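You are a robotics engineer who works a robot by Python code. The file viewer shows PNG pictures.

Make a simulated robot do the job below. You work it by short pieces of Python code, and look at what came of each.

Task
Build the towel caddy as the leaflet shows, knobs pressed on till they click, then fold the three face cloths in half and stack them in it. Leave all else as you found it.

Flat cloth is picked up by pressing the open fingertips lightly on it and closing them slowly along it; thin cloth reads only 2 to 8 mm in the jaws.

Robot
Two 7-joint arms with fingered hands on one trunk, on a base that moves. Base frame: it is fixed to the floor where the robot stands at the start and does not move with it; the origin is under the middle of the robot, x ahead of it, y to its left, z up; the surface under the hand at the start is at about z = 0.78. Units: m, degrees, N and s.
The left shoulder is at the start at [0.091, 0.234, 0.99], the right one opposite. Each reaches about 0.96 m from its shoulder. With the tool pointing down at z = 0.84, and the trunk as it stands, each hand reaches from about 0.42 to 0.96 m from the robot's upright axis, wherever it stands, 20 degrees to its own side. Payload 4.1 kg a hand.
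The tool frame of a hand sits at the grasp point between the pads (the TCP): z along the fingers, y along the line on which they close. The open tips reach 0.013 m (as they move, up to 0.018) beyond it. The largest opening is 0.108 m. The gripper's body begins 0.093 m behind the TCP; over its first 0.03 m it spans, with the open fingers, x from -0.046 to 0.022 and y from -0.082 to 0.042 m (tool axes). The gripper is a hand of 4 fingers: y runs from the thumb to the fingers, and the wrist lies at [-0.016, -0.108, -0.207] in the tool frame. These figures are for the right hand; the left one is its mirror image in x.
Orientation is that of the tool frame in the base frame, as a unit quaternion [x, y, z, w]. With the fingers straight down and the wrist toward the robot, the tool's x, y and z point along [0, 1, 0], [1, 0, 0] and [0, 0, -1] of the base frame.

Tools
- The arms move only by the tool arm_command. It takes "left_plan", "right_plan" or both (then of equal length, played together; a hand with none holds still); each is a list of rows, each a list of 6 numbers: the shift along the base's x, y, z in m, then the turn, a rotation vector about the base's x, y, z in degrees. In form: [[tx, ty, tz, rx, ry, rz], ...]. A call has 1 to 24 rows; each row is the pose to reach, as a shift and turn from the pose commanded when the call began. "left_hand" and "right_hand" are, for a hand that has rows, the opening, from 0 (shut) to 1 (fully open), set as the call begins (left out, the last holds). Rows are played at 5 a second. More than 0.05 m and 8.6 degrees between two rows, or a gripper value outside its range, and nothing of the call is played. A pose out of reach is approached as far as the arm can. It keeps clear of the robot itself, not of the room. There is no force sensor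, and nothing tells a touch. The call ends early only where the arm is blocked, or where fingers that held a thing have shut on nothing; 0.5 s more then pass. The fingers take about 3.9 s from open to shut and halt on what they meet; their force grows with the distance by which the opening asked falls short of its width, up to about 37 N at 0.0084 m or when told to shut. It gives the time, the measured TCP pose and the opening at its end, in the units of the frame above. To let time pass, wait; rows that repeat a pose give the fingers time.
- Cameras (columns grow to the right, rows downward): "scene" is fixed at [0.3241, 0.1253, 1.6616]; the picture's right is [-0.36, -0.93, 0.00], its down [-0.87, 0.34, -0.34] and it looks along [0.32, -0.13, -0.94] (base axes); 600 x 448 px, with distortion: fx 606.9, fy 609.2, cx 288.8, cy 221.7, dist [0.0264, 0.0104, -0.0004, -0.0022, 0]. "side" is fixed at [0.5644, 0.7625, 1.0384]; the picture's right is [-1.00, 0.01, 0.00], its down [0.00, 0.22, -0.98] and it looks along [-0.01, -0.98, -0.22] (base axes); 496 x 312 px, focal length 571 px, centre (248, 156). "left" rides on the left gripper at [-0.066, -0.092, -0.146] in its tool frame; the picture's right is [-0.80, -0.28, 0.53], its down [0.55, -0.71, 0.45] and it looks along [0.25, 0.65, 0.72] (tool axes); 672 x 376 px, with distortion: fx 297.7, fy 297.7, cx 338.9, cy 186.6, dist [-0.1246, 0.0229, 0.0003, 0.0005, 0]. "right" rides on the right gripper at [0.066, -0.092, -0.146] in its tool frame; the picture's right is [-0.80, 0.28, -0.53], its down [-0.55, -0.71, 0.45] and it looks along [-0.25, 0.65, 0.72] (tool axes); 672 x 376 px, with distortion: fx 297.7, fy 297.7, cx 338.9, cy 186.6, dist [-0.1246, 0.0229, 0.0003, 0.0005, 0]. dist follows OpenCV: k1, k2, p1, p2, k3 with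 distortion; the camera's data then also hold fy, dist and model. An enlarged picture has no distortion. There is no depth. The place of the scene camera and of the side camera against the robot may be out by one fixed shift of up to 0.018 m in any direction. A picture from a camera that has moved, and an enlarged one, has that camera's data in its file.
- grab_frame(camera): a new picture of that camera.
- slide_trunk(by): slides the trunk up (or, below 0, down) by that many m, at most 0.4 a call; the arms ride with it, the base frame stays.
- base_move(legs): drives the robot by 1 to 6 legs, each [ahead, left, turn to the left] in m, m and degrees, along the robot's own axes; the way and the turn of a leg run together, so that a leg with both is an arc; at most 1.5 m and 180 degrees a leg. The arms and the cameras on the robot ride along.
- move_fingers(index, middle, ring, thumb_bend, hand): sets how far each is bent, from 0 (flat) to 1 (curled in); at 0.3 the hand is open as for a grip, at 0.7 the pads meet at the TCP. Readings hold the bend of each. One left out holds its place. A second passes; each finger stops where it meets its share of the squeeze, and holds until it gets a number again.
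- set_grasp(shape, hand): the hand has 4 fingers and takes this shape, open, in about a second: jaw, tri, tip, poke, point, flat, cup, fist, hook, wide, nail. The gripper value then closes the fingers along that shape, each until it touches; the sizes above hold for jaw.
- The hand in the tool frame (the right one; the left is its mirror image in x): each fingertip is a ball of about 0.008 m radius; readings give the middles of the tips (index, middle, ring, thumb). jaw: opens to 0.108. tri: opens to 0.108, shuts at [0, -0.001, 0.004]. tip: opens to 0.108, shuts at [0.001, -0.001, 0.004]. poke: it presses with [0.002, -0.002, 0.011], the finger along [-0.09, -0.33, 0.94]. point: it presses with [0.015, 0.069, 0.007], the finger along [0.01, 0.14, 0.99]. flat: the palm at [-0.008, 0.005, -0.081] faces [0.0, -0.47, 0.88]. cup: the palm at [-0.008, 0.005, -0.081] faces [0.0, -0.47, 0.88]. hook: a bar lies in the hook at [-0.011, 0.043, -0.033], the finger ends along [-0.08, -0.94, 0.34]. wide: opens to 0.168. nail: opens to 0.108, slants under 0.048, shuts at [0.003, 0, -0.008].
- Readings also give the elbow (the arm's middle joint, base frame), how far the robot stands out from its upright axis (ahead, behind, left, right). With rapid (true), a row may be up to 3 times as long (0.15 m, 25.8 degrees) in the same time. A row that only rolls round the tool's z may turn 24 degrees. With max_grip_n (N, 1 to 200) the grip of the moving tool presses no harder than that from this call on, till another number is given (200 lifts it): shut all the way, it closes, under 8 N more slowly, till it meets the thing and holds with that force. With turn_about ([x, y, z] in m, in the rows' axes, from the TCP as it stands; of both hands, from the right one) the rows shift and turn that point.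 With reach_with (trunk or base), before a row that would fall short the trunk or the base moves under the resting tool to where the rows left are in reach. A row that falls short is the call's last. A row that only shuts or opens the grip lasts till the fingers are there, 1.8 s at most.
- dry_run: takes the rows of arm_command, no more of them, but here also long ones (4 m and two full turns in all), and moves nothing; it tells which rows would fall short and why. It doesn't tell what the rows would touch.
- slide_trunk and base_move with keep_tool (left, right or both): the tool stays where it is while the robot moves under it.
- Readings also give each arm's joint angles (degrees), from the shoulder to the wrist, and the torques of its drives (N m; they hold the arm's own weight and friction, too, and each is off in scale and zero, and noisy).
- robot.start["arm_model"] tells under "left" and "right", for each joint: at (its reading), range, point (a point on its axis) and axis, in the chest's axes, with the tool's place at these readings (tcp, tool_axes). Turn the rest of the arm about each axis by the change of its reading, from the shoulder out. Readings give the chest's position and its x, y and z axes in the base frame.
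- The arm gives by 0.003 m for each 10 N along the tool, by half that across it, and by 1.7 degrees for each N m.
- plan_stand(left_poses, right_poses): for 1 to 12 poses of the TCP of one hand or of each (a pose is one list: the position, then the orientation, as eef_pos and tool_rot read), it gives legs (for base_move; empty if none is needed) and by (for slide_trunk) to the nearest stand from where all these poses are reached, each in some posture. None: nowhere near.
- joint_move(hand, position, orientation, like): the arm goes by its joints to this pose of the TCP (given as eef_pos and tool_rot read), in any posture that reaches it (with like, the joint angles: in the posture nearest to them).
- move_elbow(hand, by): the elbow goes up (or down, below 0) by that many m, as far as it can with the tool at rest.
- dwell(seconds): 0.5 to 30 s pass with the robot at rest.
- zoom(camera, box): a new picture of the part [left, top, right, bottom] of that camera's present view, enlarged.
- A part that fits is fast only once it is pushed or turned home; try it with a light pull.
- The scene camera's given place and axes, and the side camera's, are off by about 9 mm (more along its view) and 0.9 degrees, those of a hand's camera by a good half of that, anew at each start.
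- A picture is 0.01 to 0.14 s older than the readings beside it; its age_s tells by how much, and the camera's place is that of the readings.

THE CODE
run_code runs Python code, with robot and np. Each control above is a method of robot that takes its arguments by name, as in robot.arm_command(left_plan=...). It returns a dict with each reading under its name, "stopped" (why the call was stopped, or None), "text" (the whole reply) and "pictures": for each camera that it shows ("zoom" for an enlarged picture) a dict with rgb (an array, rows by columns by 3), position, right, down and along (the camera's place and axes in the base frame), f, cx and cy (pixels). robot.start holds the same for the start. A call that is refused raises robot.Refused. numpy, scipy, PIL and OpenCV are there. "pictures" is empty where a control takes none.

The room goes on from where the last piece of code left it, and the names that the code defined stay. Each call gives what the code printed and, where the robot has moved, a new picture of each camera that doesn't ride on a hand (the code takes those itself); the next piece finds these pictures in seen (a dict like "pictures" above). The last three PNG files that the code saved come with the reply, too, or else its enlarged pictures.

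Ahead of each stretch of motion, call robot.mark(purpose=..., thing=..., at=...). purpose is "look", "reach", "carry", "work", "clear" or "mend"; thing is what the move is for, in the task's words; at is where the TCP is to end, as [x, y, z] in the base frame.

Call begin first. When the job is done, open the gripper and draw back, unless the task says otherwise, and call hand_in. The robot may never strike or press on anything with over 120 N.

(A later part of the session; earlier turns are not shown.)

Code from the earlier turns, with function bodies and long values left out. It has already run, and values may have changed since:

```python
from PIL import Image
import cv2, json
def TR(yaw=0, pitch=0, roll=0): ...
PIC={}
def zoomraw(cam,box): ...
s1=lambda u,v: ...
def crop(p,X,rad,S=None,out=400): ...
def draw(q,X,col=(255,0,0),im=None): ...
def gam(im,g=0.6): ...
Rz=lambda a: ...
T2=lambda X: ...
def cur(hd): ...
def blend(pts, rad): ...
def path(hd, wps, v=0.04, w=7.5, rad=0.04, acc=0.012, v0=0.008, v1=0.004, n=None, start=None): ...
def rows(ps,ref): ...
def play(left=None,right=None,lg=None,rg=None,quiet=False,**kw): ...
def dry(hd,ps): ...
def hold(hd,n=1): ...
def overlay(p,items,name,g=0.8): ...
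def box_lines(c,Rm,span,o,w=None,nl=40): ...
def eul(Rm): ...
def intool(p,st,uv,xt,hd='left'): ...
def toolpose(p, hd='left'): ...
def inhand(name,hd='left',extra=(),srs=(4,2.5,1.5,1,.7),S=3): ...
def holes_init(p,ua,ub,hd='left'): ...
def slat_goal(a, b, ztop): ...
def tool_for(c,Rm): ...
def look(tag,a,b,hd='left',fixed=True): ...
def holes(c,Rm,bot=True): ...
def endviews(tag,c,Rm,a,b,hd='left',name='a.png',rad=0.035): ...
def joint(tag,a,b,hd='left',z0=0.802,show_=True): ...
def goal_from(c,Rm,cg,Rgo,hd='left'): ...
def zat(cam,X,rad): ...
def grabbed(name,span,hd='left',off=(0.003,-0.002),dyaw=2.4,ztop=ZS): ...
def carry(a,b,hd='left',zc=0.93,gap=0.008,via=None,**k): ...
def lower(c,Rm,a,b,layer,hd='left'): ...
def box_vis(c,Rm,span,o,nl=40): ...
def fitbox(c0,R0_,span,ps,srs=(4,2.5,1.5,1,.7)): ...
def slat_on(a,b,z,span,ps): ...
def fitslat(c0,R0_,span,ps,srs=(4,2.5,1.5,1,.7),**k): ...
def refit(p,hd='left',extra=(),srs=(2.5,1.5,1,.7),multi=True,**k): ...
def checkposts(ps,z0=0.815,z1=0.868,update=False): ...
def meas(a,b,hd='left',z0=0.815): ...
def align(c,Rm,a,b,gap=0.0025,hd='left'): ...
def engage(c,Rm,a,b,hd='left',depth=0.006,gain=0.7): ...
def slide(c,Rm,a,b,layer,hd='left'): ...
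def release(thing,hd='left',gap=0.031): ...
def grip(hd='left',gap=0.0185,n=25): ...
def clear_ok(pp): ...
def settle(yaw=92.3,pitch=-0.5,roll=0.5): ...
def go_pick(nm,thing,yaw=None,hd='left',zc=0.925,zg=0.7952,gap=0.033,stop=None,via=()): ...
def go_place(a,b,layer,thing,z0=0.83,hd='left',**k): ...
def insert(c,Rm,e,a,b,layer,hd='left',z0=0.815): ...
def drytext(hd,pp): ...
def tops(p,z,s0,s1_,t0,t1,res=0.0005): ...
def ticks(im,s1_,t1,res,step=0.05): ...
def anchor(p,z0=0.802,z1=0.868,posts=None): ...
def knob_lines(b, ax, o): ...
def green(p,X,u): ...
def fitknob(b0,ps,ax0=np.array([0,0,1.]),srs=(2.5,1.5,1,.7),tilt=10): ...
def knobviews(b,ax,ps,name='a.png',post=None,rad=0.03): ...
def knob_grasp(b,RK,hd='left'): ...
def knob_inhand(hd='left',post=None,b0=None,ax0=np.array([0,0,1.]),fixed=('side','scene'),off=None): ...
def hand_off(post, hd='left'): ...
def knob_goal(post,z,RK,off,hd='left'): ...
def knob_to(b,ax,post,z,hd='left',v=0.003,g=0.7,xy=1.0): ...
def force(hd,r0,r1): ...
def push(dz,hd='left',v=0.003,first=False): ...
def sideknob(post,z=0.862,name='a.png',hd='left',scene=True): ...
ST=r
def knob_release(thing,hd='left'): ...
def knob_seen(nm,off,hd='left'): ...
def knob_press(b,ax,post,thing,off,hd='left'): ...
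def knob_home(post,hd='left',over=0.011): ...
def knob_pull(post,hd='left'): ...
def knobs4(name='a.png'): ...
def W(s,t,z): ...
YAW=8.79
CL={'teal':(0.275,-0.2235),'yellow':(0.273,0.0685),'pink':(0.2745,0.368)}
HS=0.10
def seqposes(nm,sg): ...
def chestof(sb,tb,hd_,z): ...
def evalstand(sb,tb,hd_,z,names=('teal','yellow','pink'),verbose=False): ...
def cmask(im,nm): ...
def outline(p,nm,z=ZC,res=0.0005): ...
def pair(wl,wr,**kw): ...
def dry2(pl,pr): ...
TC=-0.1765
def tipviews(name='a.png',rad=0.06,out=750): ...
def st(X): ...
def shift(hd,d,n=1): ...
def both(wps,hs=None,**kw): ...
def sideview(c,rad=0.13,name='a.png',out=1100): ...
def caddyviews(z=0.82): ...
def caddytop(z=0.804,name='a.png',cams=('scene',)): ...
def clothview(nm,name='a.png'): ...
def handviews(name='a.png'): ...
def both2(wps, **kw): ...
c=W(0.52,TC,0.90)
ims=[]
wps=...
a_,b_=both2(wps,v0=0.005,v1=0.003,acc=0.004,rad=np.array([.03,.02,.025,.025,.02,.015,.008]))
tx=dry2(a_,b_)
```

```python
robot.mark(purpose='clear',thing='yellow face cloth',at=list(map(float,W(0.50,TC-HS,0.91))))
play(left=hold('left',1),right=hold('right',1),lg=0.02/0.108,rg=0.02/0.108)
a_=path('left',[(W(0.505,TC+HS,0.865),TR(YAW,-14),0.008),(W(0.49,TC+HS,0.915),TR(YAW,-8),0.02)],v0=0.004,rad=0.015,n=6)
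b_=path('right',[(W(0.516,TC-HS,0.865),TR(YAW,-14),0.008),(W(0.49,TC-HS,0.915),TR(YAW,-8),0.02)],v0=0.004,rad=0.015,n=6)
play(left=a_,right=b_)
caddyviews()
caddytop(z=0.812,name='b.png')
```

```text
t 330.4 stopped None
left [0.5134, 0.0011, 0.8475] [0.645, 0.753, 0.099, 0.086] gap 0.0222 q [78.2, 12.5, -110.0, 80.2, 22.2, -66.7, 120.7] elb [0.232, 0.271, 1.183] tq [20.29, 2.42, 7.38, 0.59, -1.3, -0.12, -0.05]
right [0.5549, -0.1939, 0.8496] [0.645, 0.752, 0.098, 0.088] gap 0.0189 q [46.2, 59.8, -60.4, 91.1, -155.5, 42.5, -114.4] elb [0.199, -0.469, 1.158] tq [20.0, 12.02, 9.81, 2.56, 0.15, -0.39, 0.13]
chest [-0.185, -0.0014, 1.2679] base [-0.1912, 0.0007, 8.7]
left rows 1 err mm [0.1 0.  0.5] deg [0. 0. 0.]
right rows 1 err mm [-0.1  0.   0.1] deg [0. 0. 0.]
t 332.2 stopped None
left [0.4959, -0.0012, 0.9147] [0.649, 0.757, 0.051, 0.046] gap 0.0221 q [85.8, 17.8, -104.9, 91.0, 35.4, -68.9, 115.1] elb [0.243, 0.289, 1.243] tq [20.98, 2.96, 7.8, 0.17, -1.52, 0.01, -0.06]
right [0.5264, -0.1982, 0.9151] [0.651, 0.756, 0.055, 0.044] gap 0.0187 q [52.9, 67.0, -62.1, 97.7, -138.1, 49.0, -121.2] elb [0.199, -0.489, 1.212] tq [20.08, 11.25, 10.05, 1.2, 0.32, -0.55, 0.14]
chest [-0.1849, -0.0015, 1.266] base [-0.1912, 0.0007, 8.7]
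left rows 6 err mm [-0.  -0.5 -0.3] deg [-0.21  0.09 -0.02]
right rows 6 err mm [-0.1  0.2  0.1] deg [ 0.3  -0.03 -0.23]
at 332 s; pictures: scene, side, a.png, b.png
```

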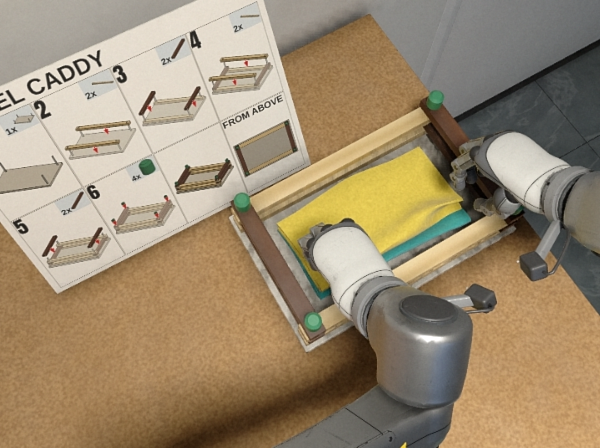

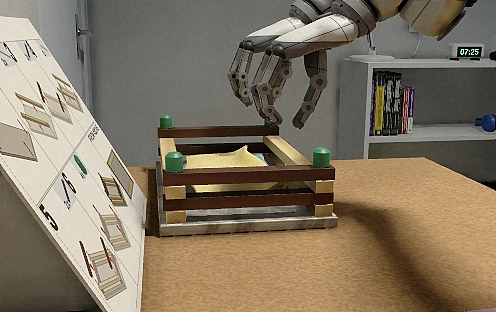

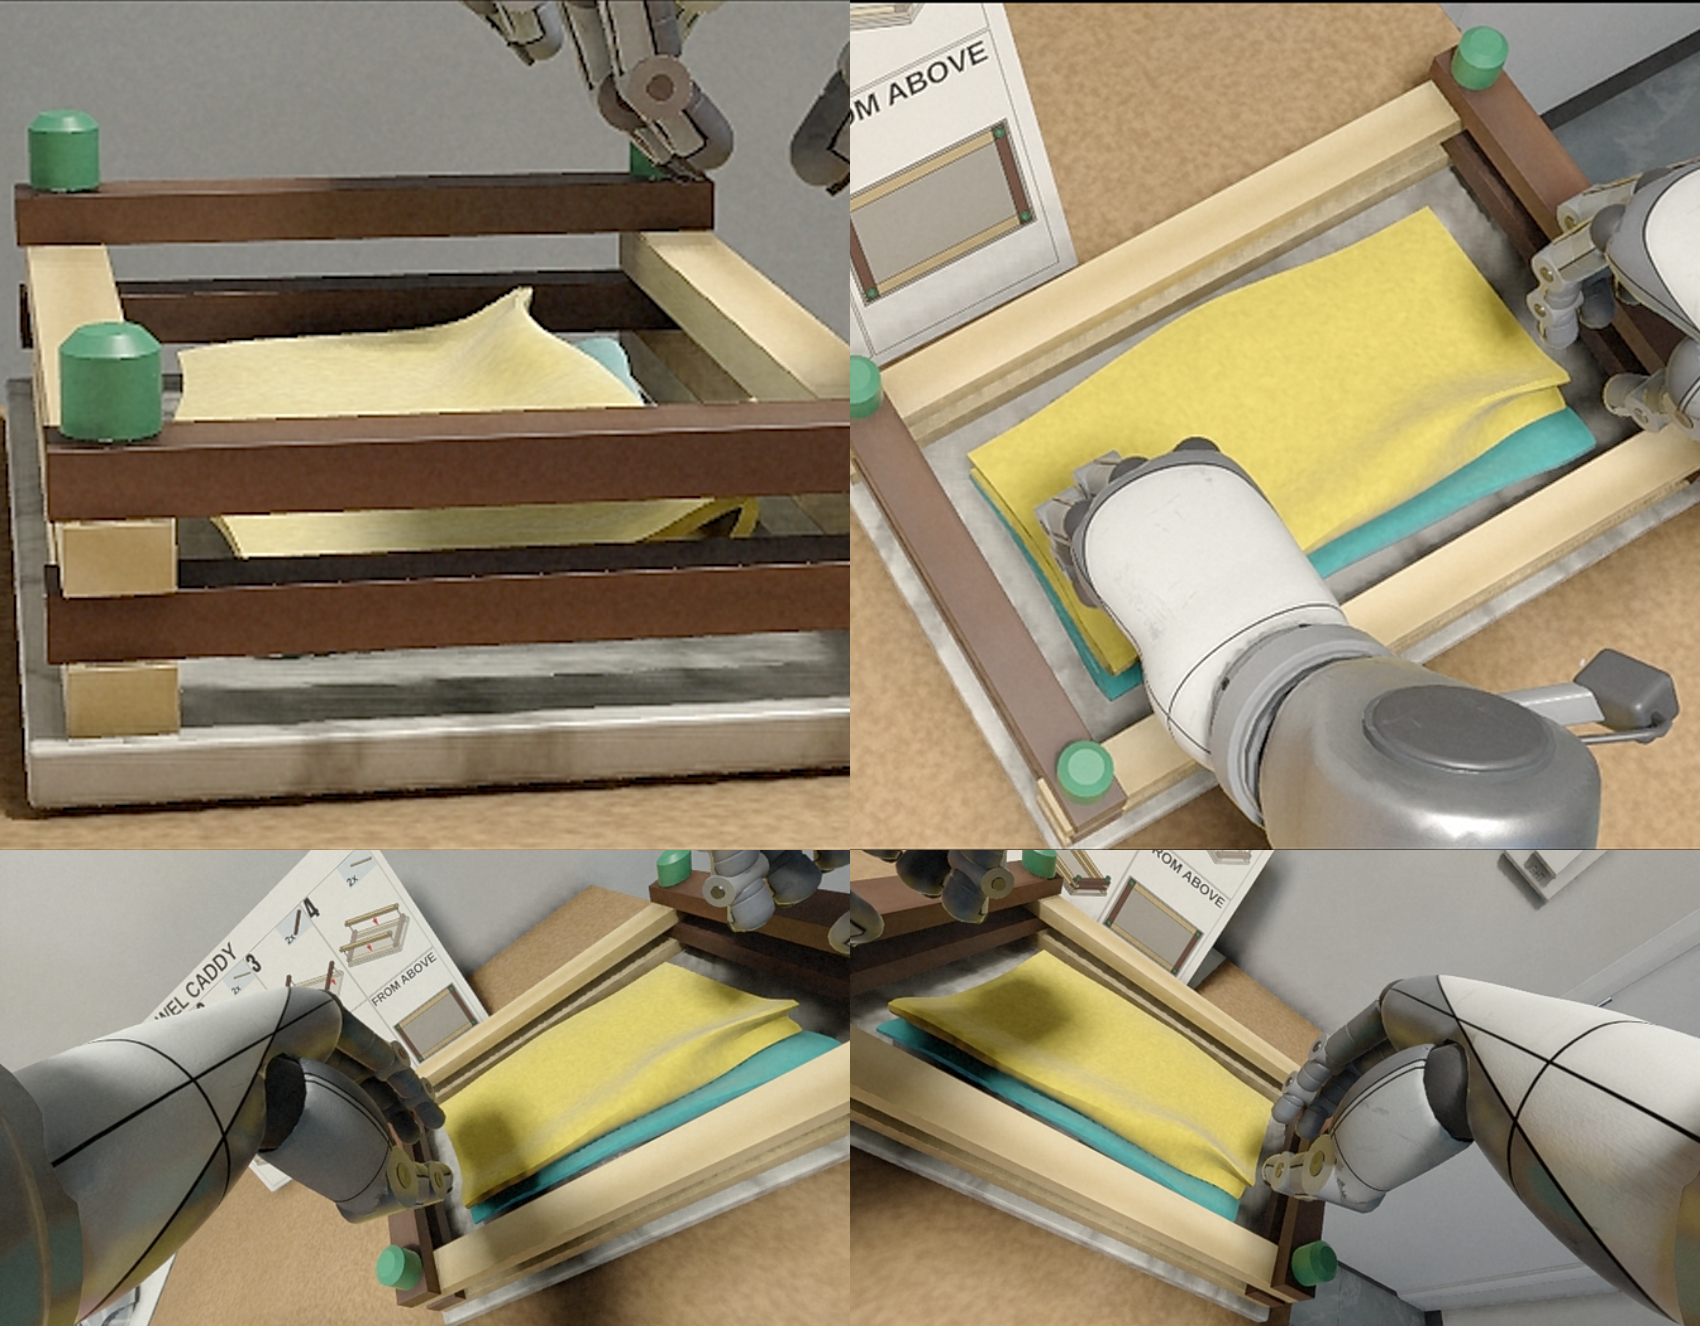

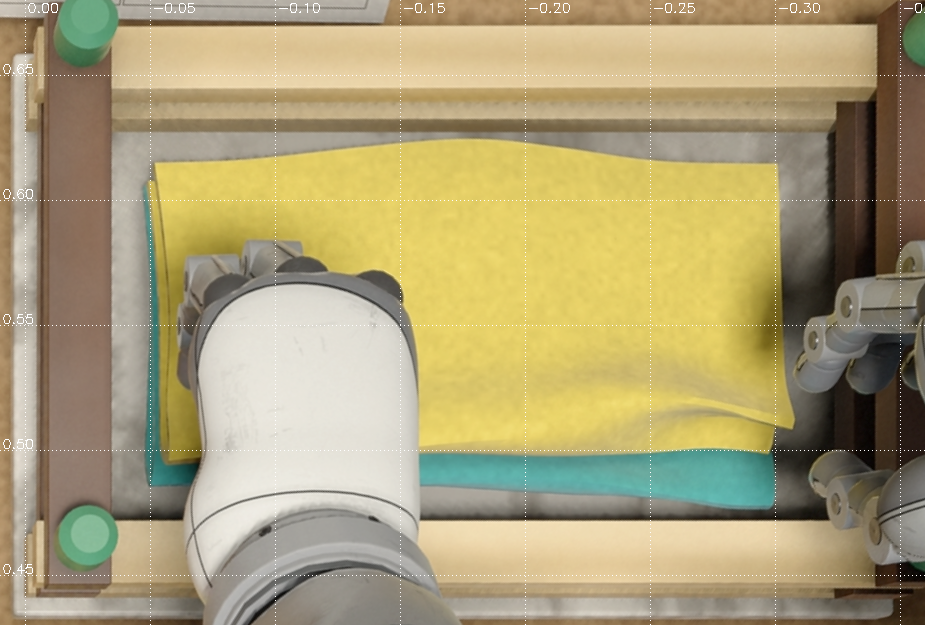

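```python
ims=[]
for k in('left0','left1','clothL'):
    im=gam(PIC[k]['rgb'],.7);ims.append(cv2.resize(im,(1100,int(1100*im.shape[0]/im.shape[1]))))
Image.fromarray(np.vstack(ims)[:1850]).save('a.png')
CL['pink']=(0.275,0.364);s,t=CL['pink'];DY={'left':0.0,'right':0.0}
app=[(0.45,TC+0.06,0.94,-3),(0.36,0.12,0.93,0),(0.30,t-0.02,0.895,0),(s,t,0.85,-0.5,0.025),(s,t,0.812,-1,0.012),(s,t,0.7952,-1,0.005)]
al,ar=both(app,rad=0.05,v1=0.002,v=0.045)
print(len(al),dry2(al,ar)[:700])
more=[(s,t,0.85,0),(s+0.005,t,0.90,0),(s+0.03,t-0.03,0.94,0),(0.36,0.2,0.97,0),(0.42,0.0,1.0,-5),(0.5,TC,1.0,-8),(0.6,TC,0.99,-10),(0.68,TC,0.985,-10),(0.62,TC,0.905,-14),(0.53,TC,0.88,-18),(0.505,TC,0.85,-15)]
ml=[(W(a,b+HS,c),TR(YAW,d)) for a,b,c,d in more];mr=[(W(a,b-HS,c),TR(YAW,d)) for a,b,c,d in more]
ix=np.linspace(0,len(al)-1,13).round().astype(int)
print(dry2([al[i] for i in ix]+ml,[ar[i] for i in ix]+mr)[:900])
```

```text
24 every row is in reach
left fingertips at the last pose, as now bent (base frame): [[0.221, 0.495, 0.792], [0.218, 0.514, 0.792], [0.215, 0.531, 0.796], [0.183, 0.499, 0.792]]
right fingertips at the last pose, as now bent (base frame): [[0.247, 0.313, 0.792], [0.25, 0.296, 0.792], [0.253, 0.279, 0.796], [0.214, 0.299, 0.791]]
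every row is in reach
left fingertips at the last pose, as now bent (base frame): [[0.531, -0.004, 0.851], [0.528, 0.015, 0.851], [0.524, 0.032, 0.855], [0.494, 0.0, 0.843]]
right fingertips at the last pose, as now bent (base frame): [[0.557, -0.186, 0.851], [0.56, -0.203, 0.851], [0.563, -0.22, 0.855], [0.525, -0.2, 0.842]]
at 332 s; pictures: scene, side, a.png
```

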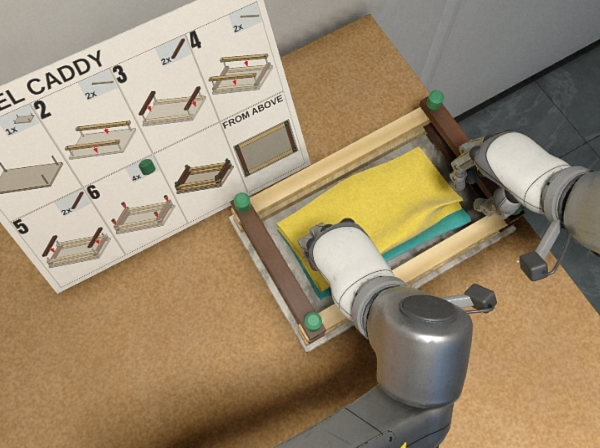

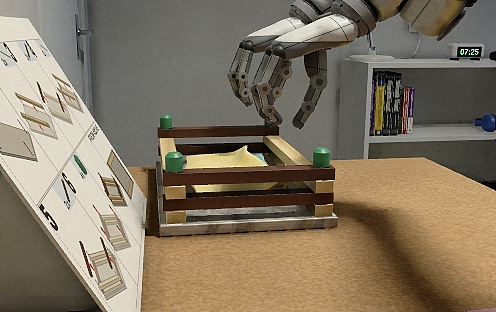

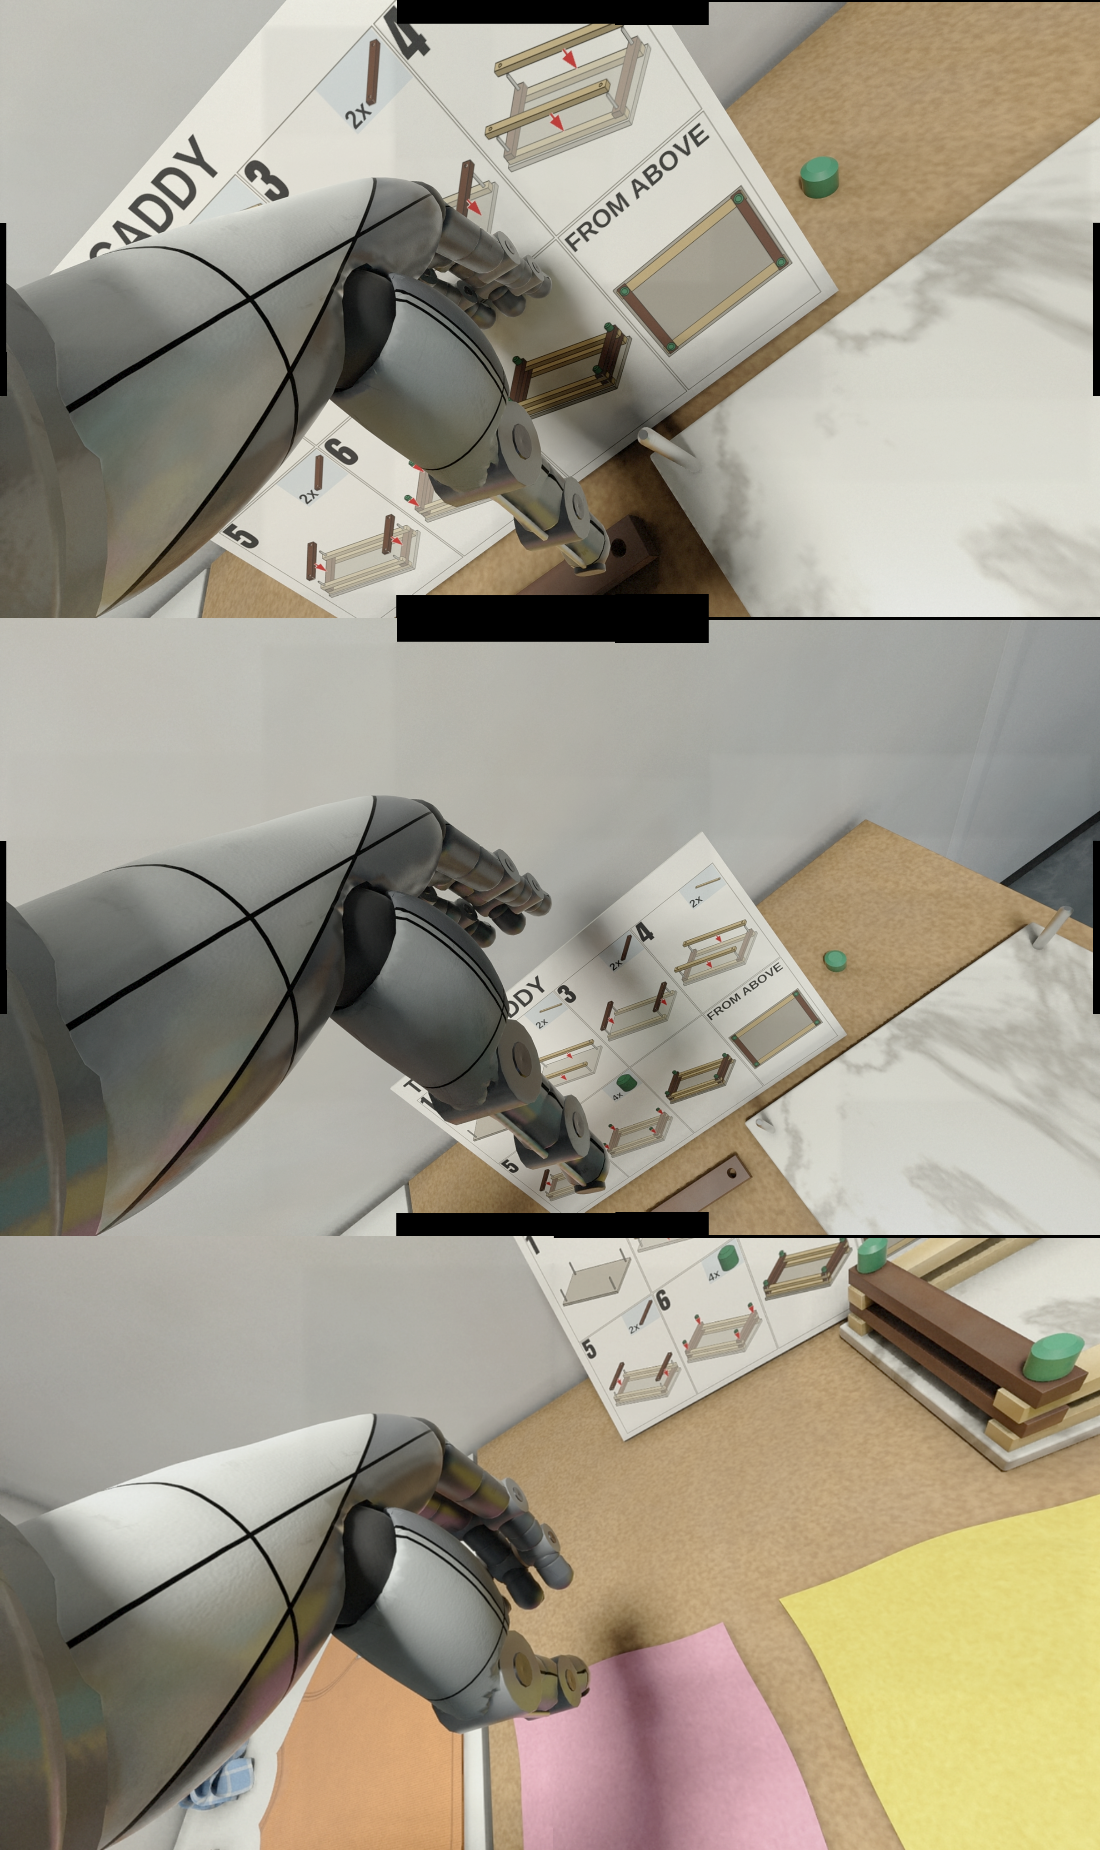

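```python
robot.mark(purpose='reach',thing='pink face cloth',at=list(map(float,ar[-1][0])))
play(left=al,right=ar,lg=0.055/0.108,rg=0.055/0.108)
for hd in('left','right'): print(hd,st(cur(hd)[0]),ST[hd+'_fingertips'])
clothview('pink')
```

```text
t 338.2 stopped None
left [0.2002, 0.503, 0.7963] [0.649, 0.76, 0.009, 0.006] gap 0.0547 q [49.2, 85.8, -112.1, 112.2, -23.8, -32.6, 126.5] elb [-0.082, 0.627, 1.265] tq [8.88, 8.37, 4.41, 4.45, -0.36, 0.23, -0.14]
right [0.2316, 0.3033, 0.7962] [0.651, 0.759, 0.006, 0.006] gap 0.0534 q [69.4, -6.6, -86.0, 74.4, -151.6, 85.7, -78.3] elb [0.226, -0.03, 1.116] tq [17.73, 0.41, 7.31, 2.89, -0.02, 0.37, 0.11]
chest [-0.1879, 0.0042, 1.268] base [-0.1912, 0.0008, 8.7]
left rows 24 err mm [-0.7  2.4  1.1] deg [ 0.18 -0.21  0.22]
right rows 24 err mm [0.2 0.4 1. ] deg [-0.08  0.02 -0.03]
left [0.2747 0.4665 0.7963] [[-0.0094, 0.0346, 0.0036], [0.0103, 0.0352, 0.0051], [0.0261, 0.0351, -0.0005], [0.0025, -0.0353, 0.0033]]
right [0.2752 0.2643 0.7962] [[0.0075, 0.0346, 0.0036], [-0.0094, 0.0354, 0.0045], [-0.027, 0.0351, -0.0001], [-0.0037, -0.0349, 0.0032]]
left [(0.115, 0.4065, None), (0.1, 0.394, None), (0.05, 0.3975, None), (0.0, 0.4015, None), (-0.05, 0.397, None), (-0.1, 0.395, None), (-0.115, None, None)]
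right [(0.115, None, None), (0.1, 0.394, None), (0.05, 0.3975, None), (0.0, 0.4015, None), (-0.05, 0.3965, None), (-0.1, 0.394, None), (-0.115, 0.4115, None)]
at 338 s; pictures: scene, side, a.png
```

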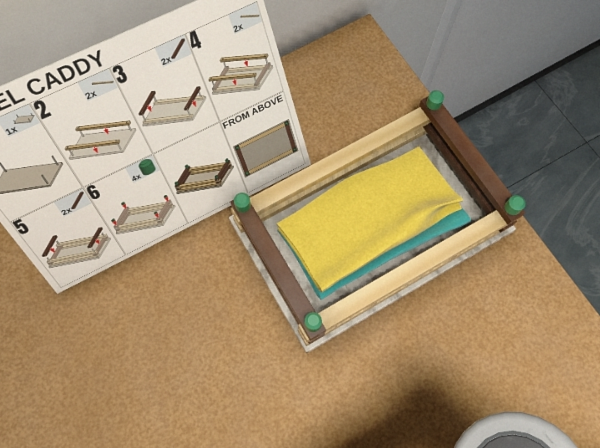

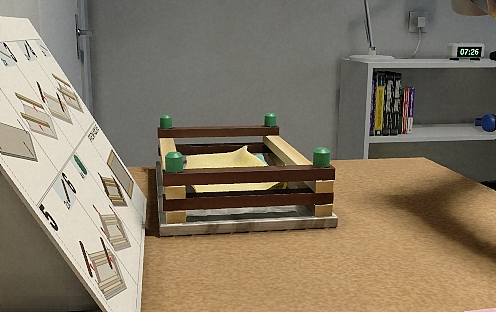

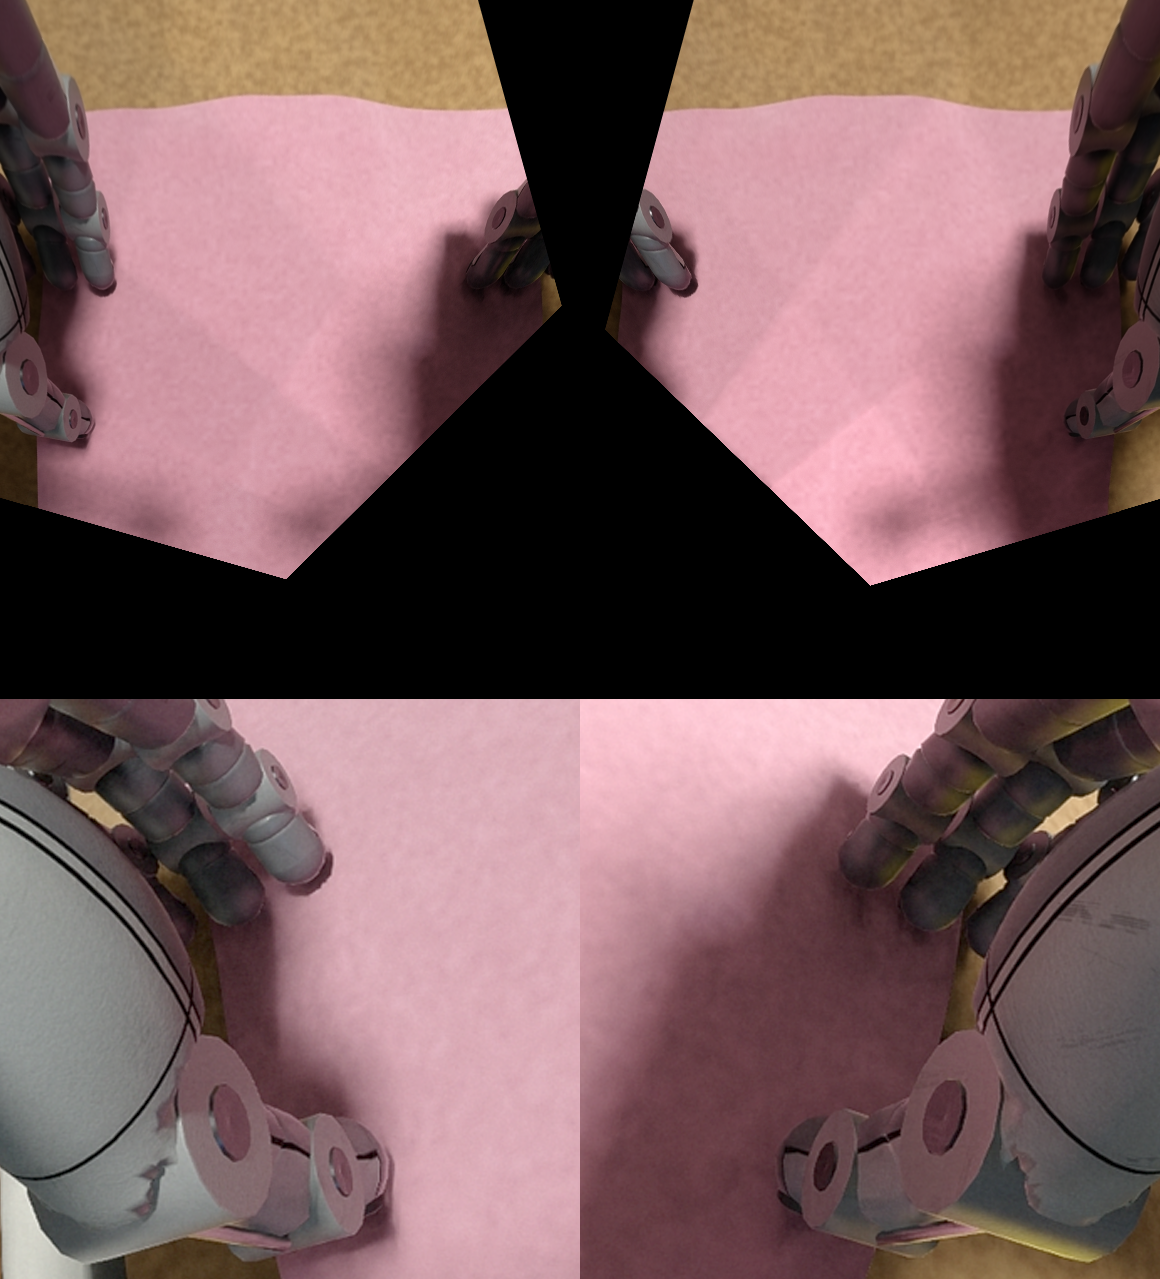

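```python
robot.mark(purpose='work',thing='pink face cloth',at=list(map(float,W(s,t-HS,0.93))))
play(left=shift('left',[0,0,-0.0008],1),right=shift('right',[0,0,-0.0008],1),lg=0,rg=0,max_grip_n=15)
for hd in('left','right'): print(hd,st(cur(hd)[0]),ST[hd+'_fingertips'])
clothview('pink','b.png')
for hd in DY:
    f=np.array(ST[hd+'_fingertips']);DY[hd]=float((f[:2,1].mean()+f[3,1])/2)
print(DY)
sm=np.mean([st(cur(hd)[0])[0]+DY[hd] for hd in DY])
a_,b_=both([(sm,t+0.001,0.835,0,0.01)],v0=0.003,v1=0.005,acc=0.003)
play(left=a_,right=b_)
for hd in('left','right'): print(hd,st(cur(hd)[0]),ST[hd+'_fingertips'])
ims=[gam(zoomraw(h_,(0,0,672,376))['rgb'],.8) for h_ in('left','right')]
Image.fromarray(np.vstack([cv2.resize(i,(1200,672)) for i in ims])).save('a.png')
```

```text
t 341.5 stopped None
left [0.2007, 0.502, 0.7976] [0.649, 0.76, 0.008, 0.007] gap 0.0 q [49.3, 85.9, -112.1, 112.2, -23.6, -32.4, 126.4] elb [-0.082, 0.6271, 1.266] tq [8.0, 8.76, 3.16, 1.9, 0.15, -0.15, -0.46]
right [0.2323, 0.3027, 0.7968] [0.651, 0.759, 0.008, 0.007] gap 0.0 q [69.4, -6.6, -86.0, 74.4, -151.6, 85.6, -78.3] elb [0.226, -0.03, 1.116] tq [16.29, -0.56, 6.5, 2.92, 0.73, 0.24, 0.05]
chest [-0.1883, 0.0031, 1.2681] base [-0.1913, 0.0007, 8.7]
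left rows 1 err mm [ 0.5 -1.   2.1] deg [-0.16 -0.01 -0.  ]
right rows 1 err mm [ 0.7 -0.6  1.4] deg [ 0.1  -0.24  0.  ]
left [0.2751 0.4654 0.7976] [[-0.0103, -0.0012, 0.0028], [0.0098, 0.004, 0.0044], [0.0278, -0.0004, 0.0008], [0.0002, -0.0186, 0.0029]]
right [0.2758 0.2636 0.7968] [[0.0087, 0.0005, 0.004], [-0.0102, 0.0028, 0.0058], [-0.0269, 0.0007, 0.0003], [-0.0001, -0.0154, 0.003]]
left [(0.115, 0.3595, None), (0.1, 0.3625, None), (0.05, 0.3675, None), (0.0, 0.3745, None), (-0.05, 0.369, None), (-0.1, 0.365, 0.292), (-0.115, 0.3655, 0.3)]
right [(0.115, None, None), (0.1, 0.3625, None), (0.05, 0.3675, None), (0.0, 0.374, None), (-0.05, 0.3685, None), (-0.1, 0.3645, None), (-0.115, 0.3715, None)]
{'left': -0.0086, 'right': -0.006875}
t 344.0 stopped None
left [0.2022, 0.5007, 0.8325] [0.652, 0.758, -0.001, -0.001] gap 0.0 q [54.7, 89.8, -114.3, 117.8, -16.0, -31.9, 119.2] elb [-0.091, 0.628, 1.294] tq [9.85, 7.98, 5.66, 3.9, -0.64, 0.12, -0.08]
right [0.2303, 0.3043, 0.833] [0.651, 0.759, -0.002, 0.001] gap 0.0 q [72.6, -5.2, -83.4, 78.0, -147.7, 88.6, -78.9] elb [0.237, -0.031, 1.137] tq [18.73, 0.35, 8.61, 2.84, 0.09, 0.19, 0.18]
chest [-0.1874, 0.0041, 1.2679] base [-0.1912, 0.0007, 8.7]
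left rows 6 err mm [ 0.2 -1.1 -2.5] deg [-0.01  0.16 -0.19]
right rows 6 err mm [-0.6  0.5 -2. ] deg [-0.25  0.06 -0.03]
left [0.2763 0.4639 0.8325] [[-0.011, -0.0015, 0.0025], [0.0082, 0.0042, 0.0064], [0.0278, -0.0004, 0.0008], [-0.0001, -0.0163, 0.0033]]
right [0.2741 0.2655 0.833 ] [[0.0059, 0.0017, 0.0042], [-0.0102, 0.002, 0.0061], [-0.0269, 0.0007, 0.0003], [-0.0001, -0.015, 0.0045]]
at 344 s; pictures: scene, side, b.png, a.png
```

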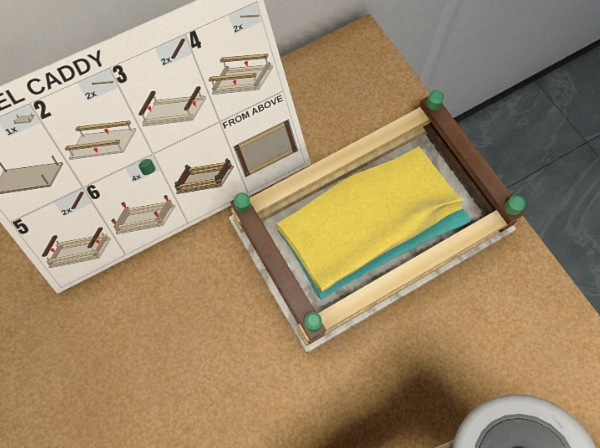

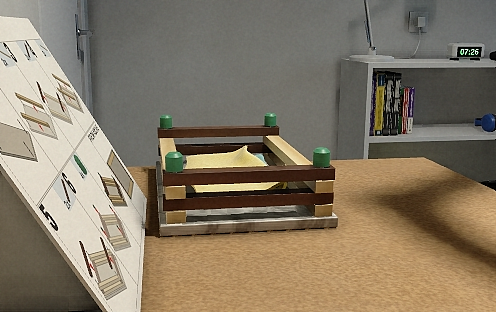

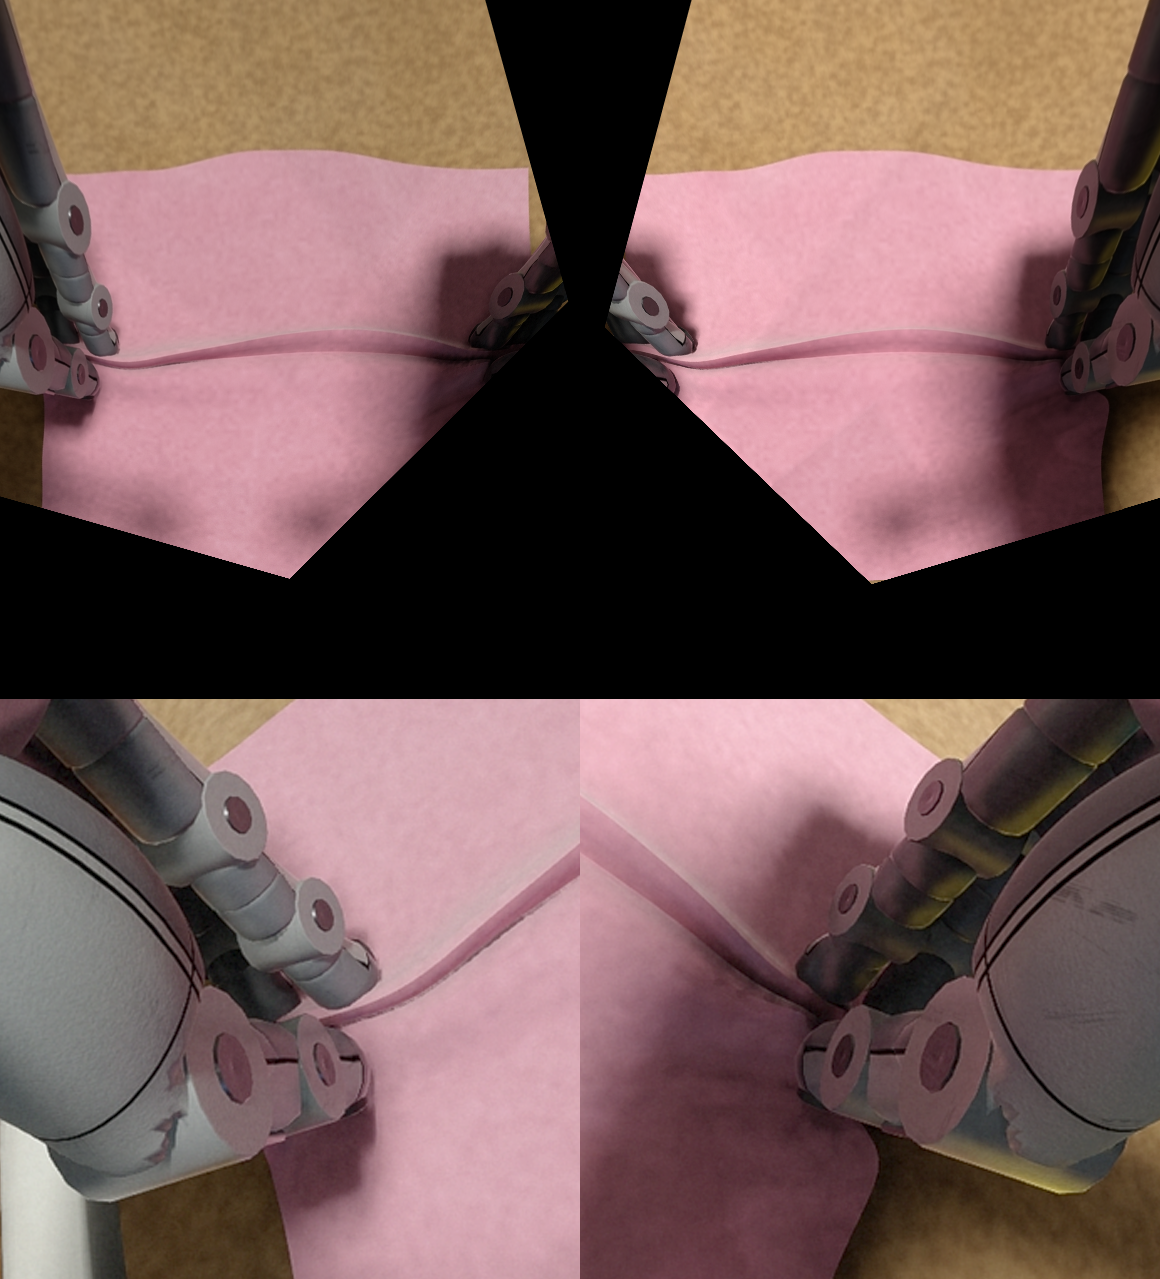

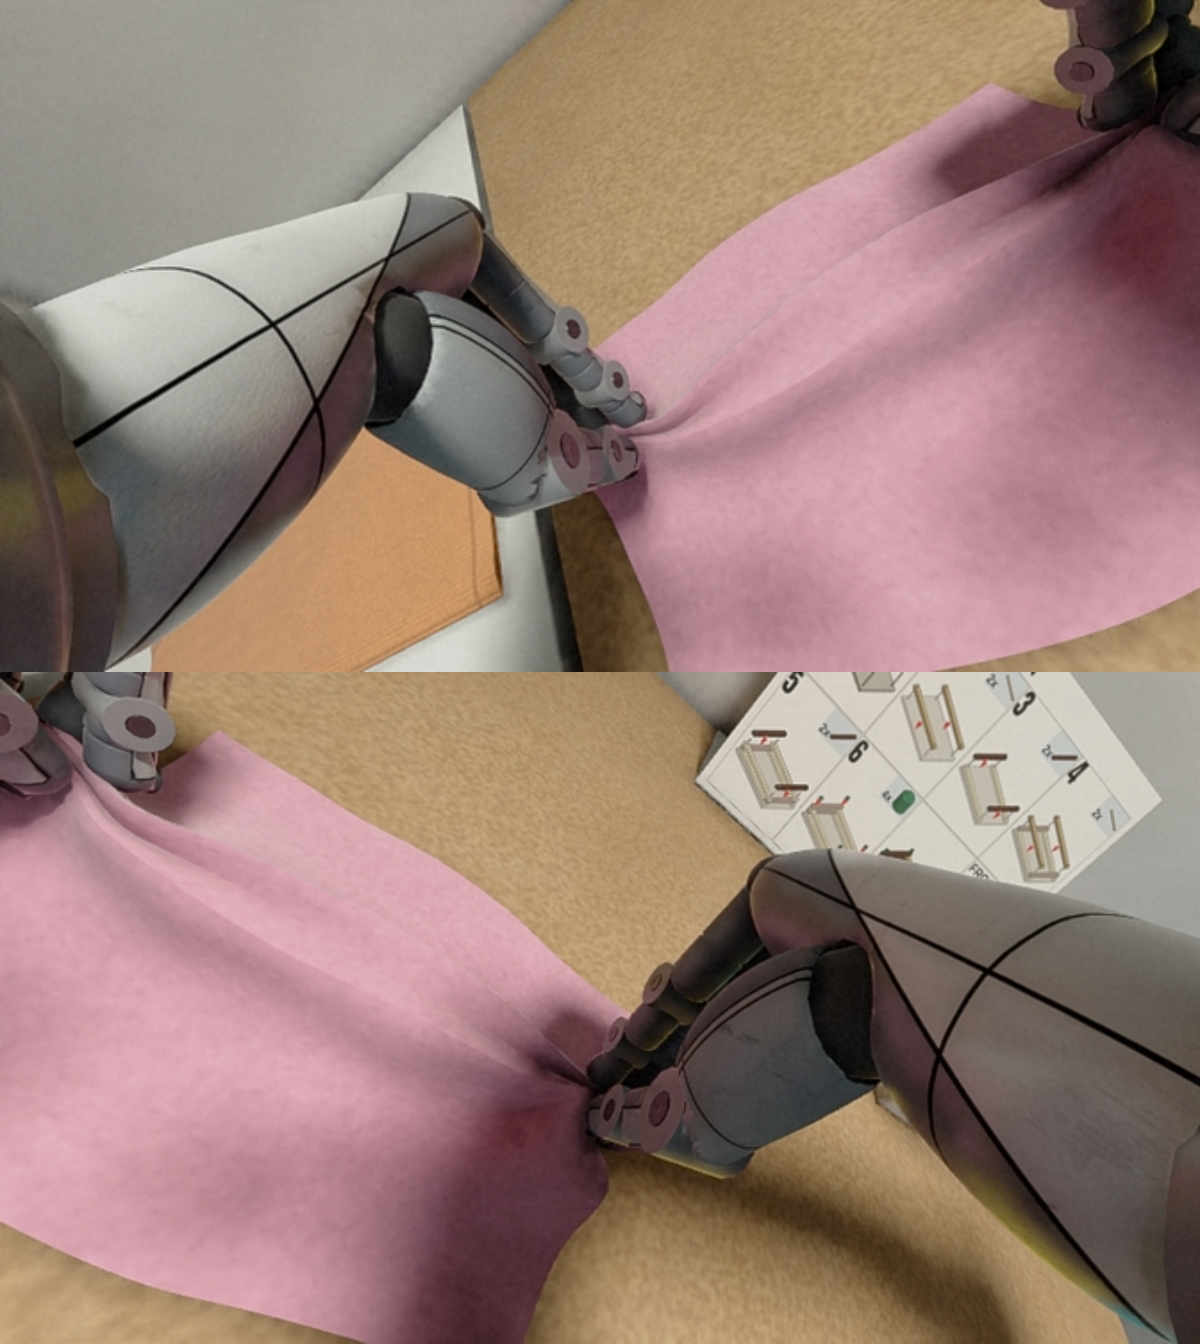

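```python
robot.mark(purpose='carry',thing='pink face cloth',at=list(map(float,W(0.515,TC-HS,0.86))))
DY={'left':-0.0075,'right':-0.0066}
a_,b_=both([(0.272,t,0.895,0,0.016),(0.305,t-0.05,0.95,0,0.024),(0.36,0.1,0.975,0,0.032),(0.39,TC,0.992,-3,0.03),(0.52,TC,0.995,-8,0.022)],v0=0.006,v1=0.004,acc=0.004,rad=0.04)
tx=dry2(a_,b_);print(len(a_),tx[:300])
if tx.startswith('every'):
    play(left=a_,right=b_)
    for hd in('left','right'): print(hd,st(cur(hd)[0]),ST[hd+'_fingertips'])
    c=W(0.52,TC,0.92);q=crop(zat('side',c,0.1),c,0.1,out=1000);q['rgb']=gam(q['rgb'],.75)
    for hd,sg in(('left',1),('right',-1)):
        P=st(cur(hd)[0])
        for d in (0.10,0.11,0.12): draw(q,np.array([W(0.49,TC+sg*0.123,P[2]-d),W(0.55,TC+sg*0.123,P[2]-d)]),(255,0,0) if sg>0 else (0,0,255))
    Image.fromarray(q['rgb']).save('a.png')
```

```text
33 every row is in reach
left fingertips at the last pose, as now bent (base frame): [[0.535, -0.006, 0.993], [0.537, 0.014, 0.99], [0.529, 0.032, 0.995], [0.518, 0.003, 0.99]]
right fingertips at the last pose, as now bent (base frame): [[0.564, -0.186, 0.992], [0.567, -0.203, 0.99], [0.568, -0.22, 0.
t 352.6 stopped None
left [0.5333, 0.0056, 0.996] [0.649, 0.758, 0.053, 0.045] gap 0.0 q [93.4, 20.3, -102.3, 89.5, 44.6, -66.7, 108.8] elb [0.245, 0.289, 1.304] tq [21.11, 4.49, 8.02, -1.36, -1.53, 0.23, -0.17]
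right [0.5623, -0.193, 0.9962] [0.649, 0.758, 0.053, 0.042] gap 0.0 q [73.1, 70.0, -79.6, 92.8, -124.3, 44.8, -122.7] elb [0.224, -0.47, 1.303] tq [21.84, 9.19, 10.23, -0.76, 0.38, -0.51, 0.15]
chest [-0.1848, -0.001, 1.2693] base [-0.1912, 0.0007, 8.7]
left rows 33 err mm [ 0.4  0.6 -0. ] deg [0.03 0.03 0.07]
right rows 33 err mm [-0.3 -0.2  0.3] deg [0.25 0.29 0.09]
left [ 0.5279 -0.076   0.996 ] [[-0.011, -0.0015, 0.0025], [0.0082, 0.0042, 0.0064], [0.0278, -0.0004, 0.0008], [0.0002, -0.0168, 0.0031]]
right [ 0.5262 -0.2767  0.9962] [[0.007, 0.0031, 0.0043], [-0.0105, 0.003, 0.0065], [-0.0269, 0.0007, 0.0003], [-0.0001, -0.015, 0.0045]]
at 353 s; pictures: scene, side, a.png
```

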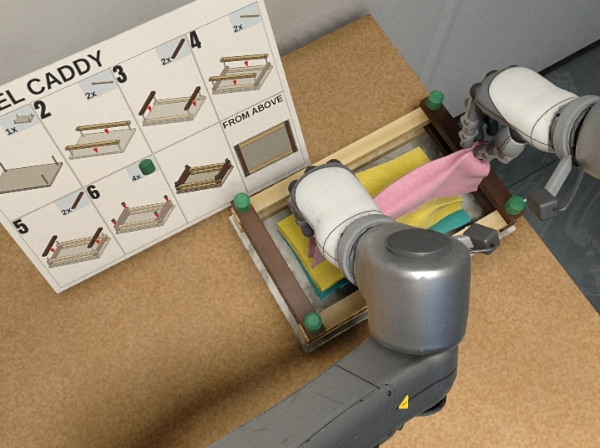

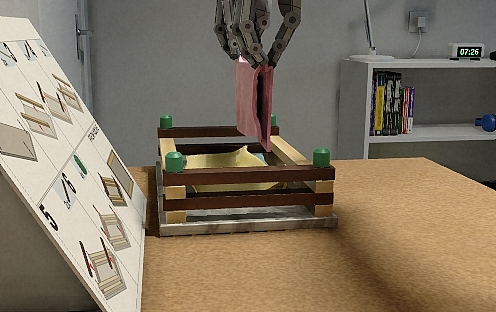

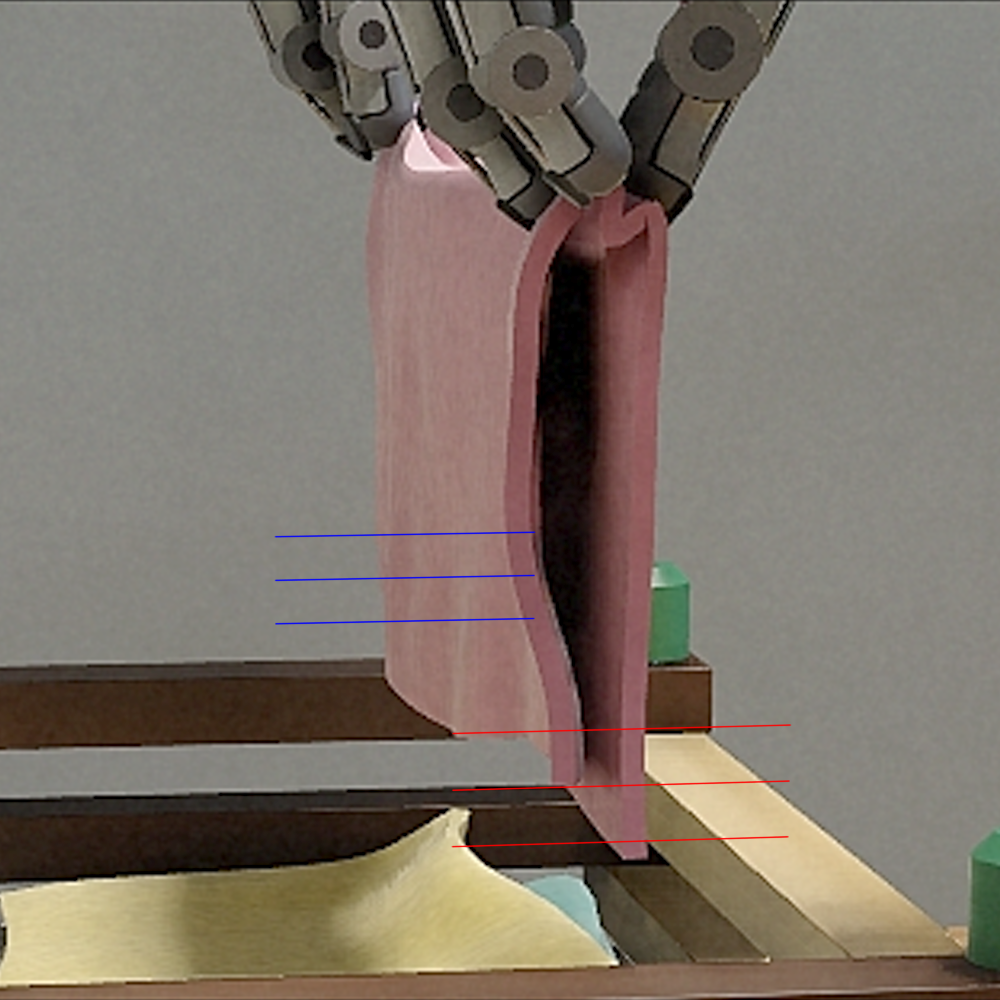

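```python
wps=[(0.60,0.60,TC,0.993,-10,0.024),(0.684,0.684,TC,0.985,-10,0.022),(0.675,0.675,TC,0.938,-10,0.012),(0.622,0.623,TC,0.907,-14,0.012),(0.578,0.58,TC,0.892,-18,0.012),(0.535,0.538,TC,0.881,-18,0.011),(0.513,0.517,TC,0.872,-16,0.008),(0.508,0.512,TC,0.857,-15,0.006)]
a_,b_=both2(wps,v0=0.005,v1=0.003,acc=0.004,rad=np.array([.03,.02,.025,.025,.02,.015,.008]))
tx=dry2(a_,b_);print(len(a_),tx[:100])
if tx.startswith('every'):
    play(left=a_,right=b_)
    for hd in('left','right'): print(hd,st(cur(hd)[0]),ST[hd+'_fingertips'])
    caddyviews()
    caddytop(z=0.82,name='b.png')
```

```text
32 every row is in reach
left fingertips at the last pose, as now bent (base frame): [[0.523, -0.008, 0
t 362.5 stopped None
left [0.521, 0.0024, 0.8588] [0.645, 0.753, 0.099, 0.084] gap 0.0 q [85.8, 11.2, -118.2, 80.8, 28.2, -62.5, 127.6] elb [0.243, 0.251, 1.227] tq [20.66, 3.58, 6.63, -1.17, -1.2, -0.3, -0.02]
right [0.5546, -0.1936, 0.8585] [0.645, 0.753, 0.099, 0.087] gap 0.0 q [54.8, 62.1, -72.5, 92.4, -156.1, 41.4, -104.9] elb [0.218, -0.464, 1.198] tq [20.48, 11.4, 9.58, 1.63, 0.04, -0.17, 0.14]
chest [-0.1848, -0.0015, 1.2688] base [-0.1912, 0.0007, 8.7]
left rows 32 err mm [ 0.1 -0.7 -0.1] deg [0.06 0.09 0.05]
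right rows 32 err mm [ 0.1  0.4 -0.2] deg [-0.17 -0.17  0.02]
left [ 0.5152 -0.0772  0.8588] [[-0.011, -0.0015, 0.0025], [0.0088, 0.0045, 0.0074], [0.0278, -0.0004, 0.0008], [0.0002, -0.0168, 0.0031]]
right [ 0.5185 -0.2761  0.8585] [[0.007, 0.0031, 0.0043], [-0.0105, 0.003, 0.0065], [-0.0269, 0.0007, 0.0003], [0.0001, -0.0155, 0.0039]]
at 362 s; pictures: scene, side, a.png, b.png
```

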